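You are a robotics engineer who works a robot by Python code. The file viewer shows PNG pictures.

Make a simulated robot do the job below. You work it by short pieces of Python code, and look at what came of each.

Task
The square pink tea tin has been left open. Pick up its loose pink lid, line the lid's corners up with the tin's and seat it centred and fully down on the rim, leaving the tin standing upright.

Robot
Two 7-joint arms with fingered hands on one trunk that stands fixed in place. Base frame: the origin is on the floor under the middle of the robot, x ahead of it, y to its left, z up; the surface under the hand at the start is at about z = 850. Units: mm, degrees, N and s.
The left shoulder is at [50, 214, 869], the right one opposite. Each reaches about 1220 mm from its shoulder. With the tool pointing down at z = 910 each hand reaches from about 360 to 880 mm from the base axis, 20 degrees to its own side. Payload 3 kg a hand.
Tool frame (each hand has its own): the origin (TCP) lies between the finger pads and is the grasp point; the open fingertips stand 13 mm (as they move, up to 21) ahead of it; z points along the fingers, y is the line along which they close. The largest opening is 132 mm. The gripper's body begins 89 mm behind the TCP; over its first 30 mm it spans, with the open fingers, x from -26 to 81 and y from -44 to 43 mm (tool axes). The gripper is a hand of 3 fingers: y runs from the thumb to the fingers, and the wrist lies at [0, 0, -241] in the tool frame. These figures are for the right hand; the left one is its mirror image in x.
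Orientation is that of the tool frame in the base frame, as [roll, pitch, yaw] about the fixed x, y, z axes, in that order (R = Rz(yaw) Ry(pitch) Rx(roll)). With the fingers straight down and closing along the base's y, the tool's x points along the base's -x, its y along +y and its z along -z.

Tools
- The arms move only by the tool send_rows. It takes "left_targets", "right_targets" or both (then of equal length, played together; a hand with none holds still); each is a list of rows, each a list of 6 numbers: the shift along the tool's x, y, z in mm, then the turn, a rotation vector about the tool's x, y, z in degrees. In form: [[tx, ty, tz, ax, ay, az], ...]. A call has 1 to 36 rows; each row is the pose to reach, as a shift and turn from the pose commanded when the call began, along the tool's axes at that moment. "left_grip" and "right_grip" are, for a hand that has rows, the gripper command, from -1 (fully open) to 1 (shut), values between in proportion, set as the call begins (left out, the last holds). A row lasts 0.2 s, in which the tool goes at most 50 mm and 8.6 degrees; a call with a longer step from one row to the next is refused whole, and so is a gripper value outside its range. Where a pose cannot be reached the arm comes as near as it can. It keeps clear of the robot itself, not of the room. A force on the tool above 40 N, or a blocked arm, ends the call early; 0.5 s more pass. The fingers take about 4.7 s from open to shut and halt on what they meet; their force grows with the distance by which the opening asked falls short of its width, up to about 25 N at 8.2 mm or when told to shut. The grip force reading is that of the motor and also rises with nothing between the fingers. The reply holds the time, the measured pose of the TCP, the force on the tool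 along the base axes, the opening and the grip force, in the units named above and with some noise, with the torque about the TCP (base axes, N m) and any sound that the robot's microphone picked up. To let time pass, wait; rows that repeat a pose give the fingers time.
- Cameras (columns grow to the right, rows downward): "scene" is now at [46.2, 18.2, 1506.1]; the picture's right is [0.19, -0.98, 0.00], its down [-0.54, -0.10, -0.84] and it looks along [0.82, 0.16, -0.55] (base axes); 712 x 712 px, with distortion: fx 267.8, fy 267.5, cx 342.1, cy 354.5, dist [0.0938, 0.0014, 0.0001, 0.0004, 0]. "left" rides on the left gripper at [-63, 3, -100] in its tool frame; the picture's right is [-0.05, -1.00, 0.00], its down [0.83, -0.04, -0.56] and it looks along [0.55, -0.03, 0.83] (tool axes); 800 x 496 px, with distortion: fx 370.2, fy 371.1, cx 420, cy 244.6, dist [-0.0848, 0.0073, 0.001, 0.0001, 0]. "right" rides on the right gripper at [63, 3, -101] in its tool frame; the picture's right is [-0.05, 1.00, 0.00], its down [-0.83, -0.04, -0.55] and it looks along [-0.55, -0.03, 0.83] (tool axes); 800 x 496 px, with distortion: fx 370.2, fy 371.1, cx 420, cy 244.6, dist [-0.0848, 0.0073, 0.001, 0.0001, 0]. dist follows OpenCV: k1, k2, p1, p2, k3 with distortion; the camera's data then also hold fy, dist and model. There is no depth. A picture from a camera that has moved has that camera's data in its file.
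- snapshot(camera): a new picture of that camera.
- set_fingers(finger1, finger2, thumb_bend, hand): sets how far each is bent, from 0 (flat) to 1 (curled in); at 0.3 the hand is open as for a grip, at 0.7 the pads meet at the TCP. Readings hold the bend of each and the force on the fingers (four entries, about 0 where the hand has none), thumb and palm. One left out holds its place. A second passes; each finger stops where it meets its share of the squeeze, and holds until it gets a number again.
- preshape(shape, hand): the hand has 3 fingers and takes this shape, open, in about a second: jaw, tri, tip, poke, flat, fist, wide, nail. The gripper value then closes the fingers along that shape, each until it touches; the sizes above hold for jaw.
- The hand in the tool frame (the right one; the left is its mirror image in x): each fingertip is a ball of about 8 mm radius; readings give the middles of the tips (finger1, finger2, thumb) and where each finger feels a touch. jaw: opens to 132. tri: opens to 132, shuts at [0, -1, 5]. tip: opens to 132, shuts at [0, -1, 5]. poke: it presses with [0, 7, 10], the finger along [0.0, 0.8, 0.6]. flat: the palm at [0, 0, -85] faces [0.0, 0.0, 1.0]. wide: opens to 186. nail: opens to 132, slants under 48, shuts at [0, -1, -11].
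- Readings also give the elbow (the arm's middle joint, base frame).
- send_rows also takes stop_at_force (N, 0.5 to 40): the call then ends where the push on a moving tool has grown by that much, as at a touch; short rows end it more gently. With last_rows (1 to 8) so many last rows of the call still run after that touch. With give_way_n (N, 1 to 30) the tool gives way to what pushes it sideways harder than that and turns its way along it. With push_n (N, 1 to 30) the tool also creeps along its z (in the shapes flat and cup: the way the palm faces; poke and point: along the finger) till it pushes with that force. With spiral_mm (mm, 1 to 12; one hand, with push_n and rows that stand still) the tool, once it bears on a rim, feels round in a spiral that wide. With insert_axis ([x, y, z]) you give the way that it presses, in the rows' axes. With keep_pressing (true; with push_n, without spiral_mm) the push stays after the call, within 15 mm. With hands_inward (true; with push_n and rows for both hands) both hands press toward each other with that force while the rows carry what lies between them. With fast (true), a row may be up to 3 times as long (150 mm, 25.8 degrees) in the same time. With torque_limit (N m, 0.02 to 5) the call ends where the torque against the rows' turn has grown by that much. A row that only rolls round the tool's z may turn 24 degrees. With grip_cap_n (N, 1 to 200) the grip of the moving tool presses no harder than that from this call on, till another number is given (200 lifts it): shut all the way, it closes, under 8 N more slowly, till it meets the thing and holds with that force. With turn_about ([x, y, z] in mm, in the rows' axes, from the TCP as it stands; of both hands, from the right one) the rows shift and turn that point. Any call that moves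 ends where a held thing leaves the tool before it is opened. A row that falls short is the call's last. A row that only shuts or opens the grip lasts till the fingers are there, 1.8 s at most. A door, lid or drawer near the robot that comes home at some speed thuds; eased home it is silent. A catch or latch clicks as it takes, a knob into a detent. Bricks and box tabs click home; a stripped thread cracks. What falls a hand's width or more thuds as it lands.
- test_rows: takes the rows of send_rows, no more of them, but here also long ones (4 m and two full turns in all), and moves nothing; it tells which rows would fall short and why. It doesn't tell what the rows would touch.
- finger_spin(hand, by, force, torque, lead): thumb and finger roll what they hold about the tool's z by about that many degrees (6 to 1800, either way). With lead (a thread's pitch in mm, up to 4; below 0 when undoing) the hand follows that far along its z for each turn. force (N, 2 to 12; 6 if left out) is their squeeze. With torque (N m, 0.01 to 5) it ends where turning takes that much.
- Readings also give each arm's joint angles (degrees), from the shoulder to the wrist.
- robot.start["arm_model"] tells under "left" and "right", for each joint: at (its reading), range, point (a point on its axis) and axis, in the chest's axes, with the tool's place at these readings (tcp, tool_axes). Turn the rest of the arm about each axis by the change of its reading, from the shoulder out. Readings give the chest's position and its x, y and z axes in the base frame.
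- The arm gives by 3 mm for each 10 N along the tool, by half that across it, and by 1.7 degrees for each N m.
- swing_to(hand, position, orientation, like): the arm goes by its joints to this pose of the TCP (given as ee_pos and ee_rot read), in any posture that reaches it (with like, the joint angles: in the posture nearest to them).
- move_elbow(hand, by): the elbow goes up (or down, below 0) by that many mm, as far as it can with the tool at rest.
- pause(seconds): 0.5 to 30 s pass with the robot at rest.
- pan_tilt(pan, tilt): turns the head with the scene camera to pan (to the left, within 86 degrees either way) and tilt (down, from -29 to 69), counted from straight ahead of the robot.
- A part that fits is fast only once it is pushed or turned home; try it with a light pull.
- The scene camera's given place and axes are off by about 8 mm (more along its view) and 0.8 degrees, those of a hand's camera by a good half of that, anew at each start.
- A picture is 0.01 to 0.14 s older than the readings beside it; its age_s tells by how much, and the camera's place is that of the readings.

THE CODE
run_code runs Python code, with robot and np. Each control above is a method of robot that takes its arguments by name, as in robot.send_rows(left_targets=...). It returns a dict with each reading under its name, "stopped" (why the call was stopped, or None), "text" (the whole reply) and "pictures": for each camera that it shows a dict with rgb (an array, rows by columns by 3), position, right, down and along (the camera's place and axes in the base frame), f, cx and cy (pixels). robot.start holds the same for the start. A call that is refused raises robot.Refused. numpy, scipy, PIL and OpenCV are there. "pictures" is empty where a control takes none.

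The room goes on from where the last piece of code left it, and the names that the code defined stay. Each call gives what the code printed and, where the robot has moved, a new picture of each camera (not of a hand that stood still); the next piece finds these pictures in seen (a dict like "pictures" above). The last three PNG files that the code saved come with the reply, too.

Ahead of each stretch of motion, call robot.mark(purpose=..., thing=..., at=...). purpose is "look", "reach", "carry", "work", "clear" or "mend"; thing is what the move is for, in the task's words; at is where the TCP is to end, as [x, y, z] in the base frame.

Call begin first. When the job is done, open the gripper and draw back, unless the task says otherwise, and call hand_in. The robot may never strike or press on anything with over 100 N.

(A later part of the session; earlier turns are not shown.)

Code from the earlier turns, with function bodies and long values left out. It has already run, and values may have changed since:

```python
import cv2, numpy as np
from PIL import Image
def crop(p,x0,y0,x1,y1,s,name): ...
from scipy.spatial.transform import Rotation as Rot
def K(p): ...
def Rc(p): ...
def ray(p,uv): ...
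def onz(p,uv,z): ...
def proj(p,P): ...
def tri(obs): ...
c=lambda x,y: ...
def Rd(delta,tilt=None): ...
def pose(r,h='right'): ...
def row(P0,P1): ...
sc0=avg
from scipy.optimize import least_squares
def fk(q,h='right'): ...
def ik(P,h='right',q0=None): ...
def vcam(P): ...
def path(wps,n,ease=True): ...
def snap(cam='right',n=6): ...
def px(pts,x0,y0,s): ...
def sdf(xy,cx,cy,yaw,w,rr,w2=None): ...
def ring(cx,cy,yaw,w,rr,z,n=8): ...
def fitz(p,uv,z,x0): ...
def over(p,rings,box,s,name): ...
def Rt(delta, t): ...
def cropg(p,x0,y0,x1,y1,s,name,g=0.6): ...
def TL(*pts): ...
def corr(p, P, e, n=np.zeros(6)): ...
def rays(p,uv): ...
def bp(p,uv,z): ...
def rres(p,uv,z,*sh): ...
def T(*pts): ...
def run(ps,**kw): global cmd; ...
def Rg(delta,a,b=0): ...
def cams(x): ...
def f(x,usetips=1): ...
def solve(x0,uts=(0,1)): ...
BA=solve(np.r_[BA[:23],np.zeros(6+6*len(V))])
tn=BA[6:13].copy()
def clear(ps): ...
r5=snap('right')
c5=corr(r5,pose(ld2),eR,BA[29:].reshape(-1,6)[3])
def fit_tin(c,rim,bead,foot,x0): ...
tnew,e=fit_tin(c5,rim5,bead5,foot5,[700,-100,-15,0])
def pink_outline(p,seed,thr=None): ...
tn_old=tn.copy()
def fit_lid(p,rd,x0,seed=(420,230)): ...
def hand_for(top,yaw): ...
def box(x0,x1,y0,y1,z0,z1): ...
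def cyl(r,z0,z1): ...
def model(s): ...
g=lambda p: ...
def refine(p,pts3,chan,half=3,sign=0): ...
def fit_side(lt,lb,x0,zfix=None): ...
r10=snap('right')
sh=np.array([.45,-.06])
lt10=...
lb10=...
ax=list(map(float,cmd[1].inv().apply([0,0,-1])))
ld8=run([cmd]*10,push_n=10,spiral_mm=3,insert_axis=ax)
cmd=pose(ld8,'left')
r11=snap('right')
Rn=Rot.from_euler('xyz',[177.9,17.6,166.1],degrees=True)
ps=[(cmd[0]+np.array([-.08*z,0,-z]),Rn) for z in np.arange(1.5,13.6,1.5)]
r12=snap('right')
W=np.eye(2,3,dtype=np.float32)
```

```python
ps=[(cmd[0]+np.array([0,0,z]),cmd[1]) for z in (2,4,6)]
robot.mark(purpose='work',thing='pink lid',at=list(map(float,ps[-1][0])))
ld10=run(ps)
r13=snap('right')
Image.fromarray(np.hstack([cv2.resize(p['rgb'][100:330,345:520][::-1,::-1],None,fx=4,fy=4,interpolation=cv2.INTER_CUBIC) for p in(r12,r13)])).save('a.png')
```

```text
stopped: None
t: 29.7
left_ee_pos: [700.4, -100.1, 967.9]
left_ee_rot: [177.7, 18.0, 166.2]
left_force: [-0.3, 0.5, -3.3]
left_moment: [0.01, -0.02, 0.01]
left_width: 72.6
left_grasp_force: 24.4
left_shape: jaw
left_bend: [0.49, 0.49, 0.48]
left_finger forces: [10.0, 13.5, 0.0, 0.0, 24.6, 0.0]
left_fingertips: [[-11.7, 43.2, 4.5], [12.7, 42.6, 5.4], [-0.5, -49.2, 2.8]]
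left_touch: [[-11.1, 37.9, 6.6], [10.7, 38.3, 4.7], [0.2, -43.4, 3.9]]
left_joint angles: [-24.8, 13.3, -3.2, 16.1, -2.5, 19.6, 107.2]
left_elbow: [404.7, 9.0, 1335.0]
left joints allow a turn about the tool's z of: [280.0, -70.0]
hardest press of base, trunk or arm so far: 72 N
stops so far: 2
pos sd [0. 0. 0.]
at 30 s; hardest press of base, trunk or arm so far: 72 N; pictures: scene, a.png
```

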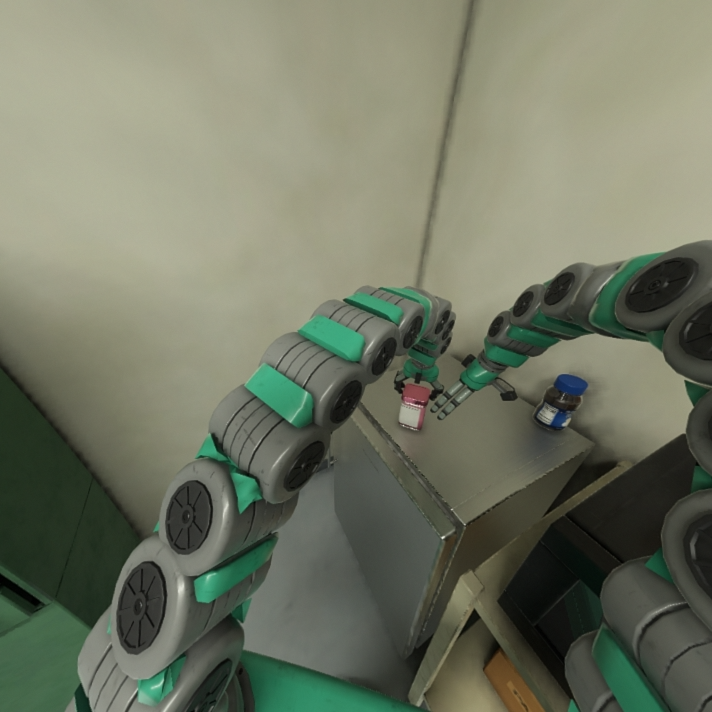

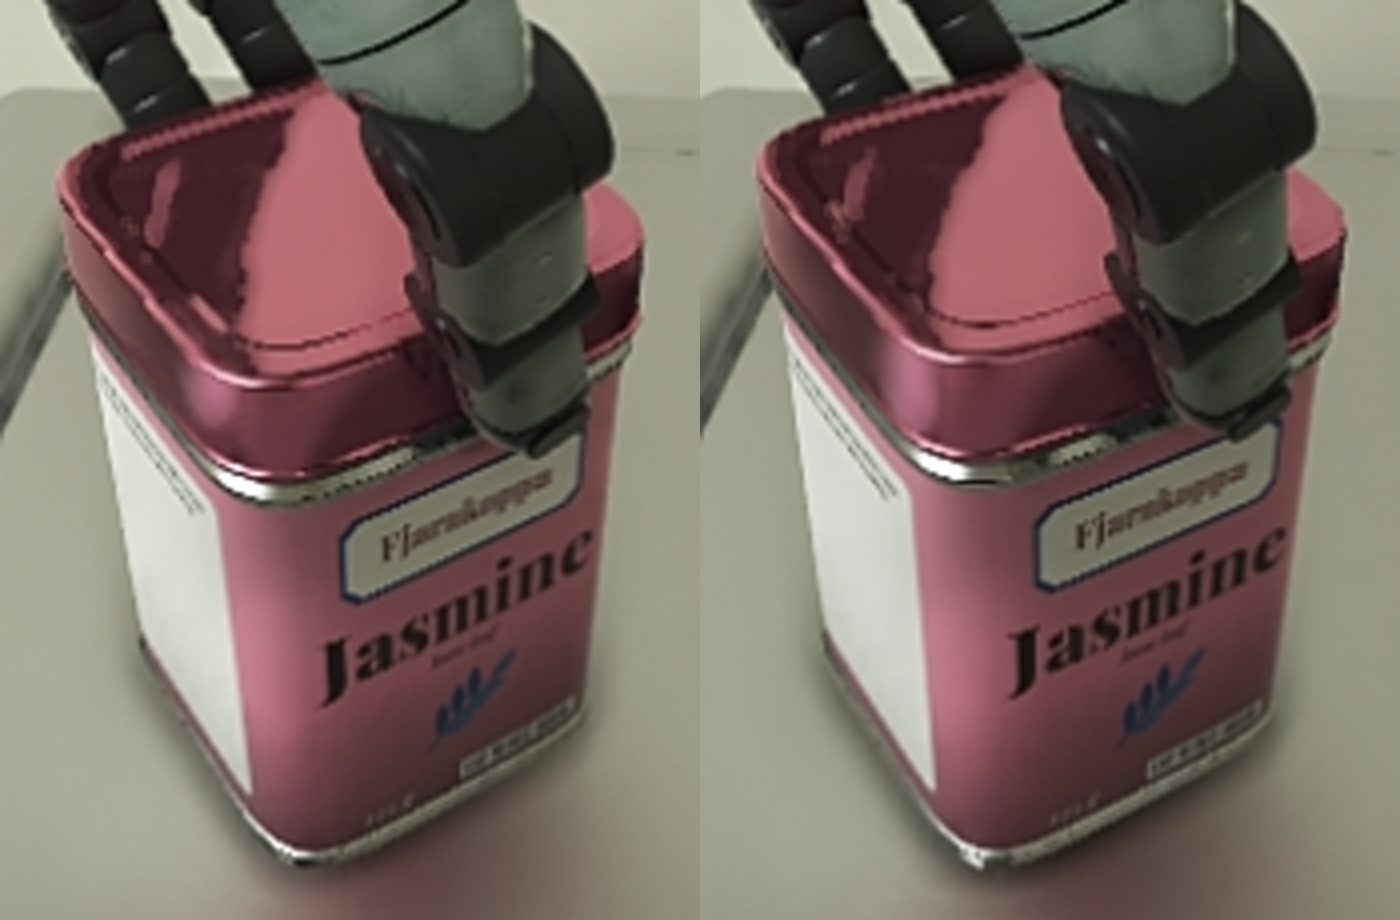

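```python
u=(tn_old[:2]-tn[:2]);u/=np.linalg.norm(u)
Rn=Rot.from_euler('xyz',[177.8,18.0,166.1],degrees=True)
cmd=(pose(ld10,'left')[0],cmd[1])
ps=[(cmd[0]+np.r_[u*d,z],Rn) for d,z in[(2,2),(6,3),(10,2),(12,0),(12,-2),(12,-4),(12,-6),(12,-8),(12,-10)]]
robot.mark(purpose='mend',thing='pink tea tin',at=list(map(float,cmd[0]+np.r_[u*12,-3])))
ld11=run(ps,stop_at_force=10)
r14=snap('right')
Image.fromarray(np.hstack([cv2.resize(p['rgb'][100:330,345:520][::-1,::-1],None,fx=4,fy=4,interpolation=cv2.INTER_CUBIC) for p in(r12,r14)])).save('a.png')
```

```text
stopped: stopped in row 9 (left hand): the force on the tool changed by as much as was asked; the commanded pose now lies on the row's line, as far along as the tool got
t: 32.1
left_ee_pos: [708.9, -93.3, 966.3]
left_ee_rot: [177.8, 17.8, 166.1]
left_force: [-0.8, 0.6, 1.0]
left_moment: [-0.01, 0.01, 0.03]
left_width: 72.6
left_grasp_force: 24.5
left_shape: jaw
left_bend: [0.49, 0.49, 0.48]
left_finger forces: [11.6, 13.0, 0.0, 0.1, 24.6, 0.1]
left_fingertips: [[-11.7, 42.4, 4.7], [12.7, 42.6, 5.4], [-0.5, -49.2, 2.8]]
left_touch: [[-11.0, 37.2, 6.9], [10.8, 38.0, 5.5], [0.4, -42.5, 3.5]]
left_joint angles: [-24.2, 13.6, -2.8, 15.8, -2.7, 19.8, 106.0]
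left_elbow: [414.5, 17.4, 1331.2]
left joints allow a turn about the tool's z of: [280.0, -70.0]
hardest press of base, trunk or arm so far: 72 N
stops so far: 2
stopped in row 9 (left hand): the force on the tool changed by as much as was asked; the commanded pose now lies on the row's line, as far along as the tool got
pos sd [0. 0. 0.]
at 32 s; hardest press of base, trunk or arm so far: 72 N; pictures: scene, left, a.png
```

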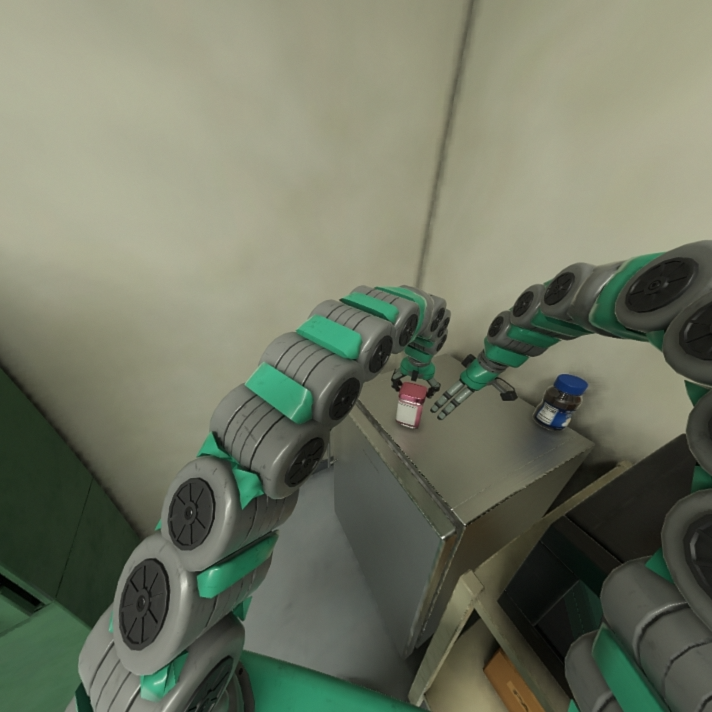

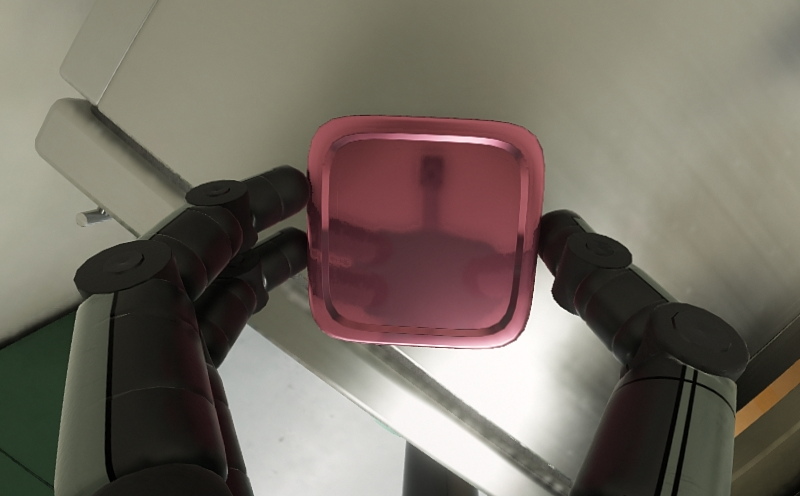

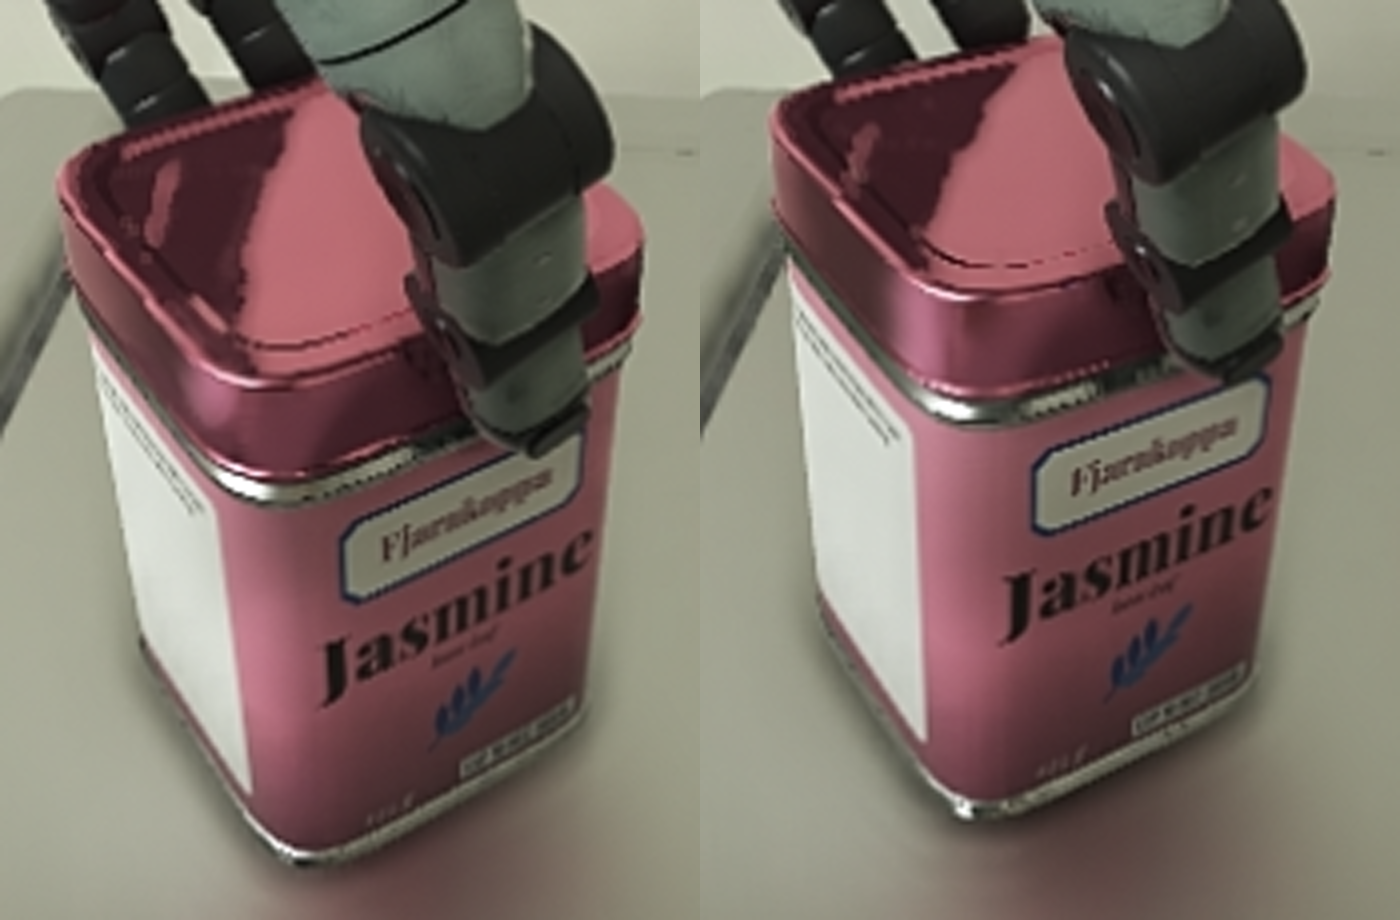

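```python
robot.mark(purpose='clear',thing='pink lid',at=list(map(float,cmd[0]+[0,0,2])))
ld12=run([(cmd[0]+np.array([0,0,z]),cmd[1]) for z in(0,0,0,2)],left_grip=-0.6)
r15=snap('right');l15=snap('left')
Image.fromarray(np.hstack([cv2.resize(p['rgb'][100:330,345:520][::-1,::-1],None,fx=4,fy=4,interpolation=cv2.INTER_CUBIC) for p in(r12,r15)])).save('a.png')
crop(r15,350,110,520,335,6,'b.png')
```

```text
stopped: None
t: 34.7
left_ee_pos: [708.9, -93.3, 966.5]
left_ee_rot: [177.7, 17.7, 166.1]
left_force: [0.1, -0.5, -1.0]
left_moment: [-0.02, 0.01, -0.05]
left_width: 104.1
left_grasp_force: 0.0
left_shape: jaw
left_bend: [0.38, 0.38, 0.38]
left_finger forces: [0.1, 0.0, 0.0, 0.1, 0.1, 0.0]
left_fingertips: [[-11.3, 60.4, 5.4], [11.8, 60.5, 4.5], [0.0, -61.8, 5.5]]
left_joint angles: [-24.2, 13.6, -2.8, 15.7, -2.7, 19.8, 106.0]
left_elbow: [413.8, 20.3, 1332.8]
left joints allow a turn about the tool's z of: [280.0, -70.0]
hardest press of base, trunk or arm so far: 72 N
stops so far: 2
pos sd [0. 0. 0.]
pos sd [0. 0. 0.]
at 35 s; hardest press of base, trunk or arm so far: 72 N; pictures: scene, left, a.png, b.png
```

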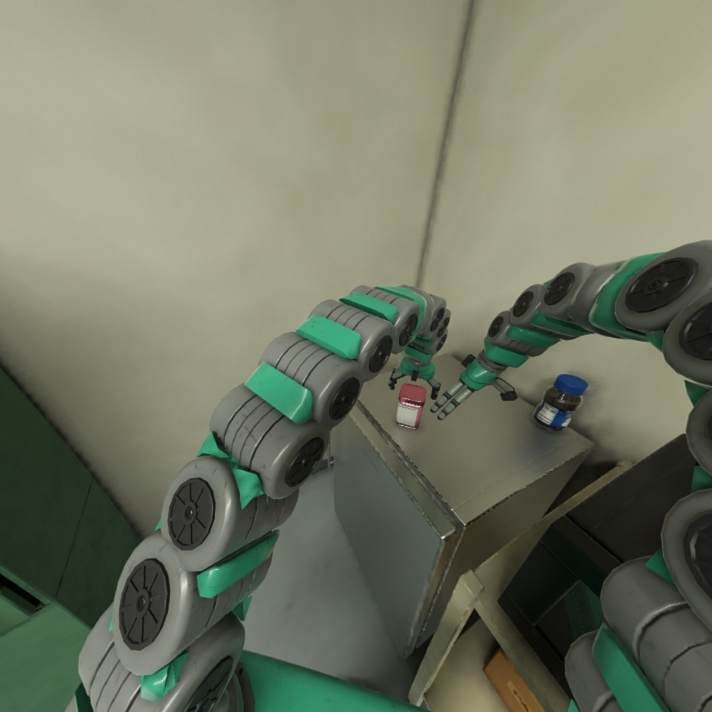

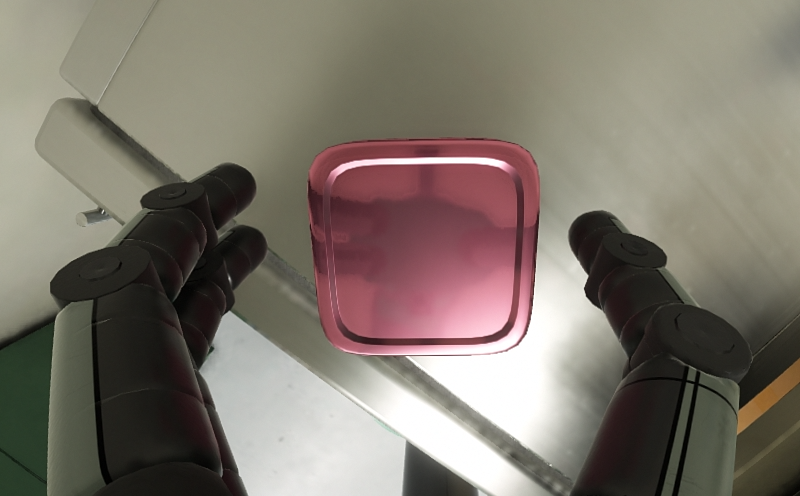

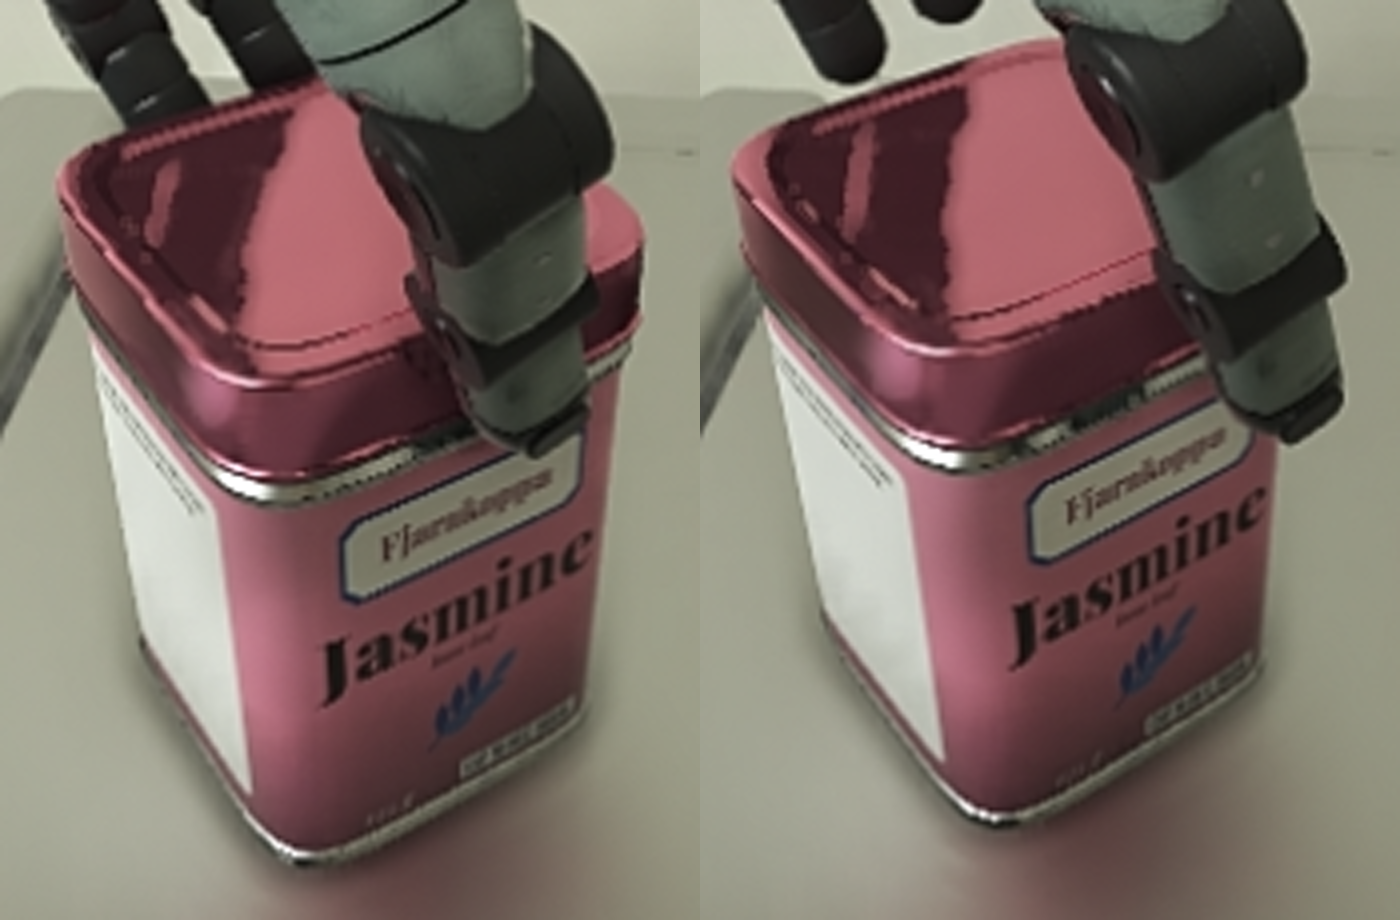

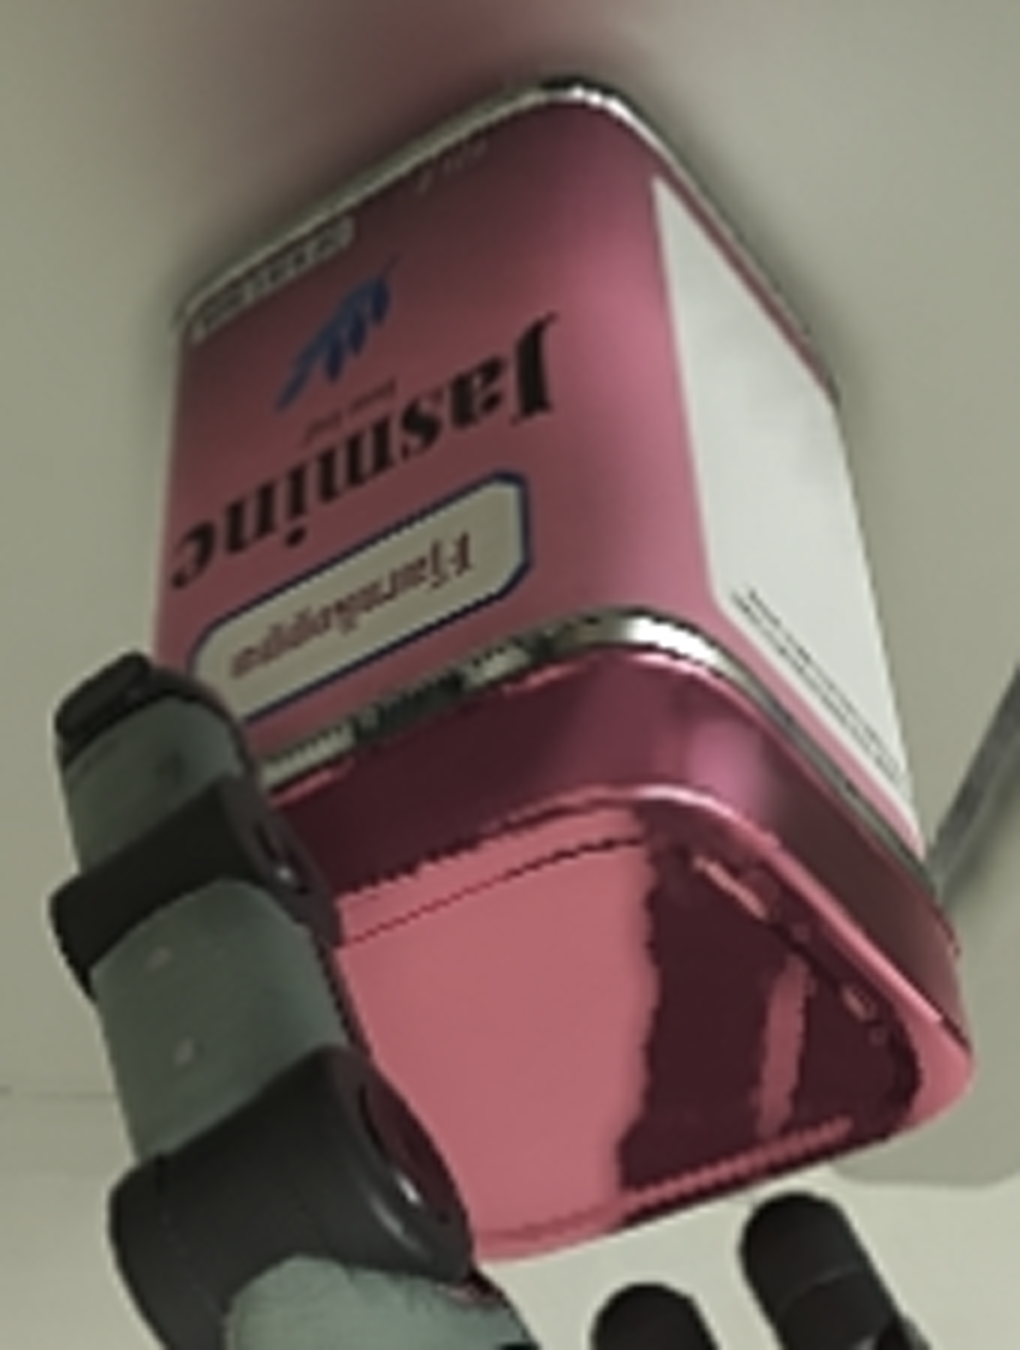

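```python
E=((660,-35,1070),Rt(-13,12))
ps=path([(cmd[0]+[-6,2,42],cmd[1]),E],8)
t=T(*ps);print(t,[np.round(p[0]) for p in ps[:3]]);assert t.startswith('every')
robot.mark(purpose='clear',thing='pink tea tin',at=[660,-35,1070])
ld13=run(ps,left_grip=-1)
r16=snap('right');l16=snap('left');sc16=snap('scene')
crop(r16,350,110,520,335,6,'b.png')
Image.fromarray(np.hstack([cv2.resize(p['rgb'][340:712,380:712],None,fx=2,fy=2,interpolation=cv2.INTER_CUBIC) for p in(sc0,sc16)])).save('a.png')
```

```text
every row is in reach [array([708., -94., 978.]), array([706., -94., 994.]), array([ 702.,  -91., 1013.])]
stopped: None
t: 36.7
left_ee_pos: [659.6, -33.0, 1070.5]
left_ee_rot: [-179.9, 12.0, 166.7]
left_force: [0.7, -0.9, -0.1]
left_moment: [0.01, -0.01, 0.01]
left_width: 132.1
left_grasp_force: 0.1
left_shape: jaw
left_bend: [0.3, 0.3, 0.29]
left_finger forces: [0.0, 0.1, 0.0, 0.1, 0.0, 0.0]
left_fingertips: [[-12.1, 74.2, 5.5], [12.5, 74.0, 5.2], [0.1, -75.4, 3.9]]
left_joint angles: [-23.0, 10.4, 0.0, 14.8, -2.0, 25.9, 100.0]
left_elbow: [373.5, 76.6, 1403.5]
left joints allow a turn about the tool's z of: [270.0, -70.0]
hardest press of base, trunk or arm so far: 72 N
stops so far: 2
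pos sd [0. 0. 0.]
pos sd [0. 0. 0.]
pos sd [0. 0. 0.]
at 37 s; hardest press of base, trunk or arm so far: 72 N; pictures: scene, left, b.png, a.png
```

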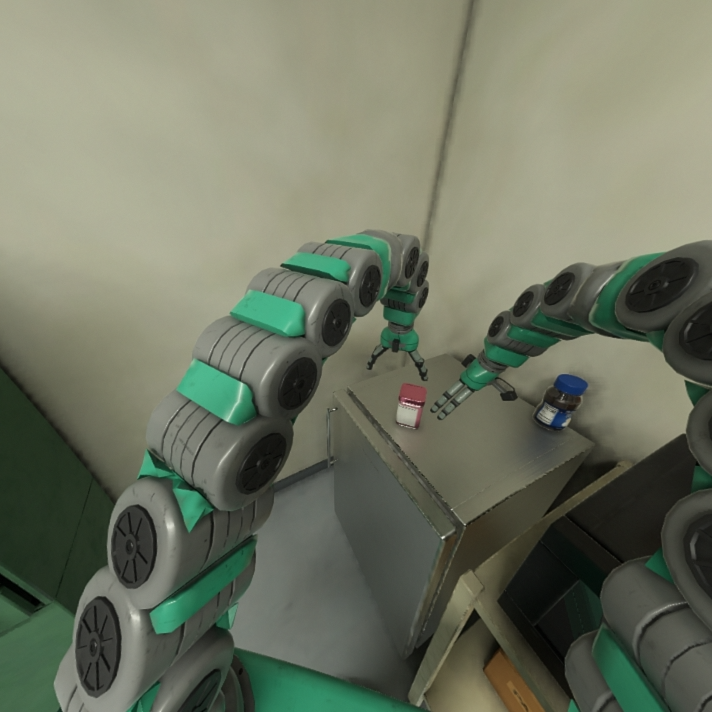

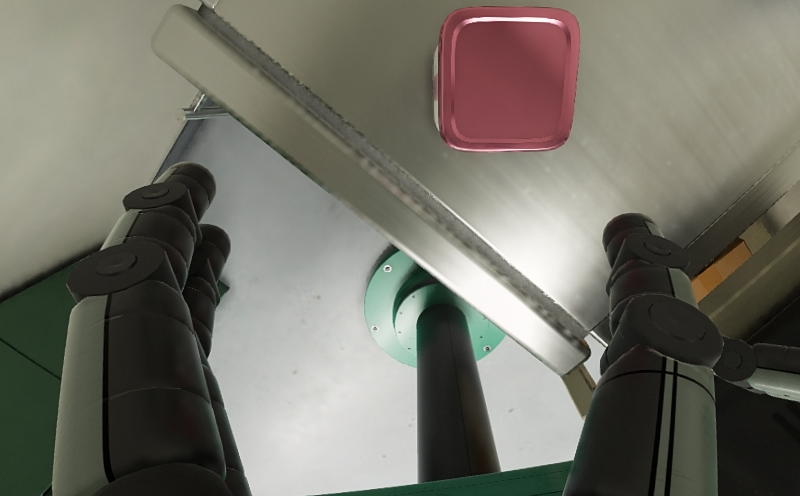

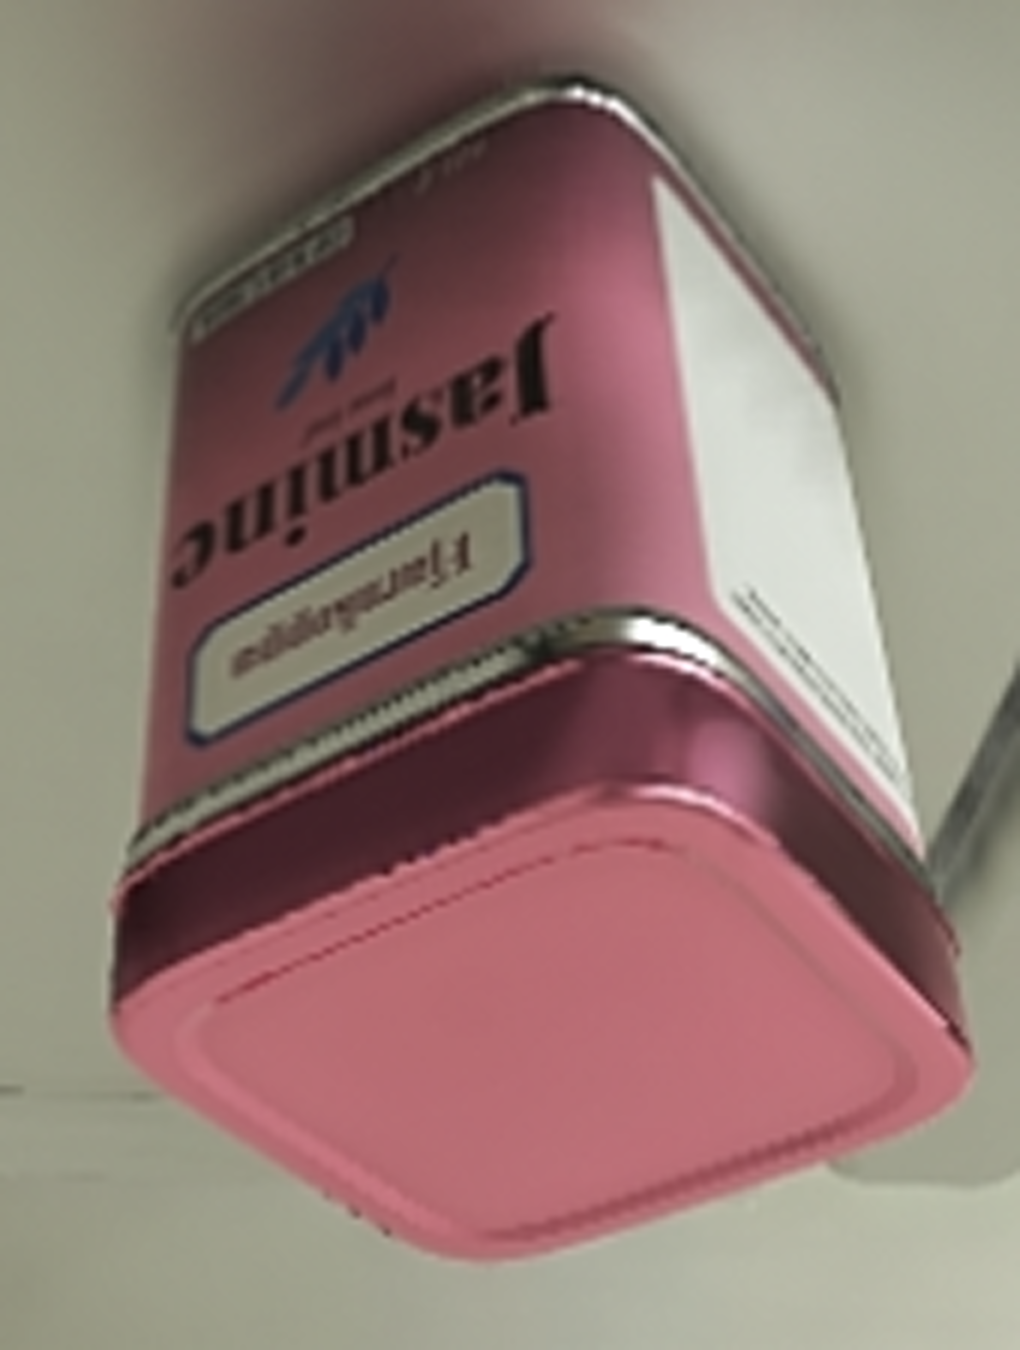

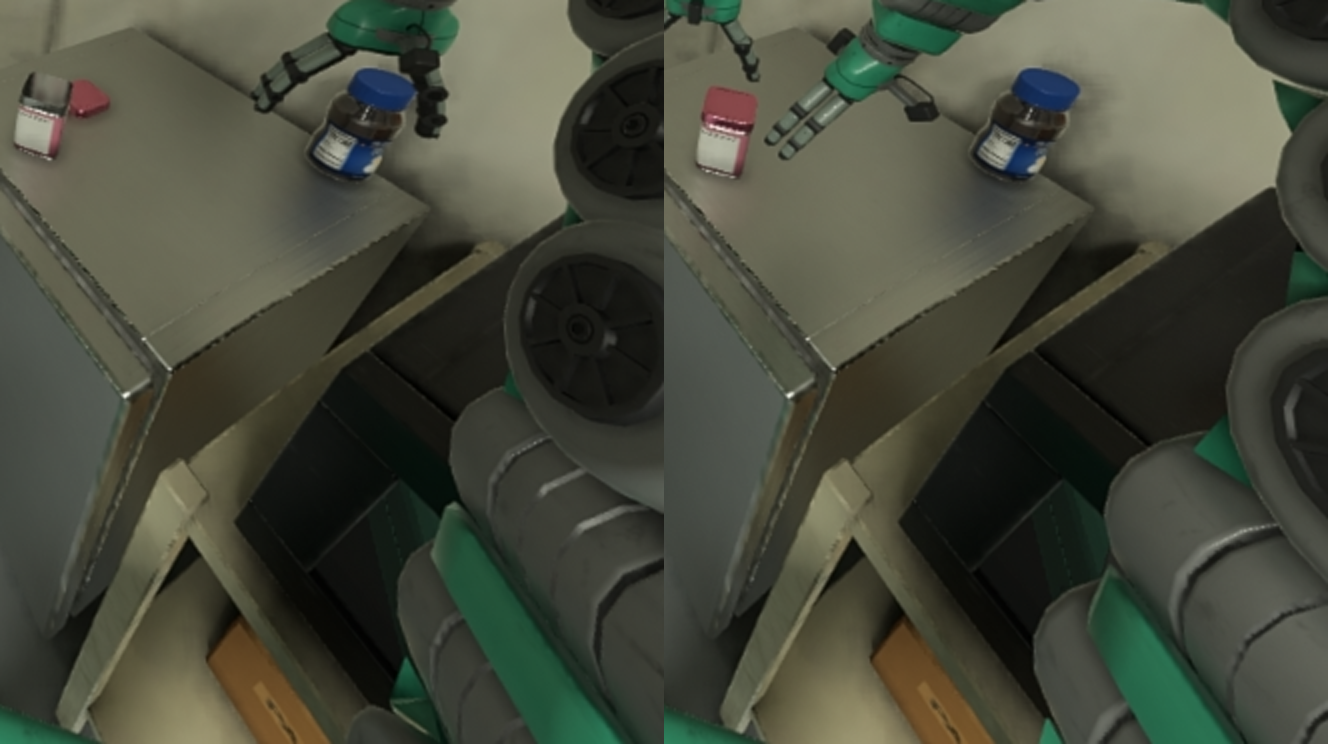

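```python
sh=np.array([.4,-.2])
lt=px([(170,968),(280,917),(400,866),(510,818),(600,786),(680,787),(750,820),(820,890),(890,968),(950,1028),(973,1070),(945,1113),(850,1153),(720,1197),(590,1243),(490,1263),(410,1245),(310,1183),(200,1115),(130,1062),(110,1020)],350,110,6)-sh
lb=px([(150,858),(250,806),(380,738),(480,688),(570,650),(630,643),(700,662),(770,722),(840,800),(910,880),(960,948),(111,900)],350,110,6)-sh
bd=px([(180,825),(290,770),(400,712),(500,662),(590,630),(660,630),(720,660),(800,738),(880,825)],350,110,6)-sh
ft=px([(210,285),(310,215),(410,150),(500,100),(560,83),(610,102),(680,175),(770,295)],350,110,6)-sh
print('lid',fit_side(lt,lb,[705,-95,-10,963,17,1.7]))
s=least_squares(lambda x:np.r_[rres(c5,bd,tn[6]+tnew[3],*x,tn[3]+1.6,tn[4]+.8),rres(c5,ft,BA[13]+2+tnew[3],*x,tn[3]+1.6,tn[4]+.8)],[705,-95,-10])
print('tin',s.x,'rim z',tn[5]+tnew[3],'from first place',np.linalg.norm(s.x[:2]-tn_old[:2]))
```

```text
lid (array([700.88, -95.91,  -9.21, 964.08,  16.61,   1.17]), array([0.34, 0.41, 0.37, 0.37, 0.25, 0.24]), np.float64(0.45648558186765986))
tin [701.4  -94.98  -8.21] rim z 961.1231467930546 from first place 45.99626868690459
at 37 s; hardest press of base, trunk or arm so far: 72 N; pictures: none, as the robot has not moved
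```

Request:
hand_in()

```text
Handed in.
```

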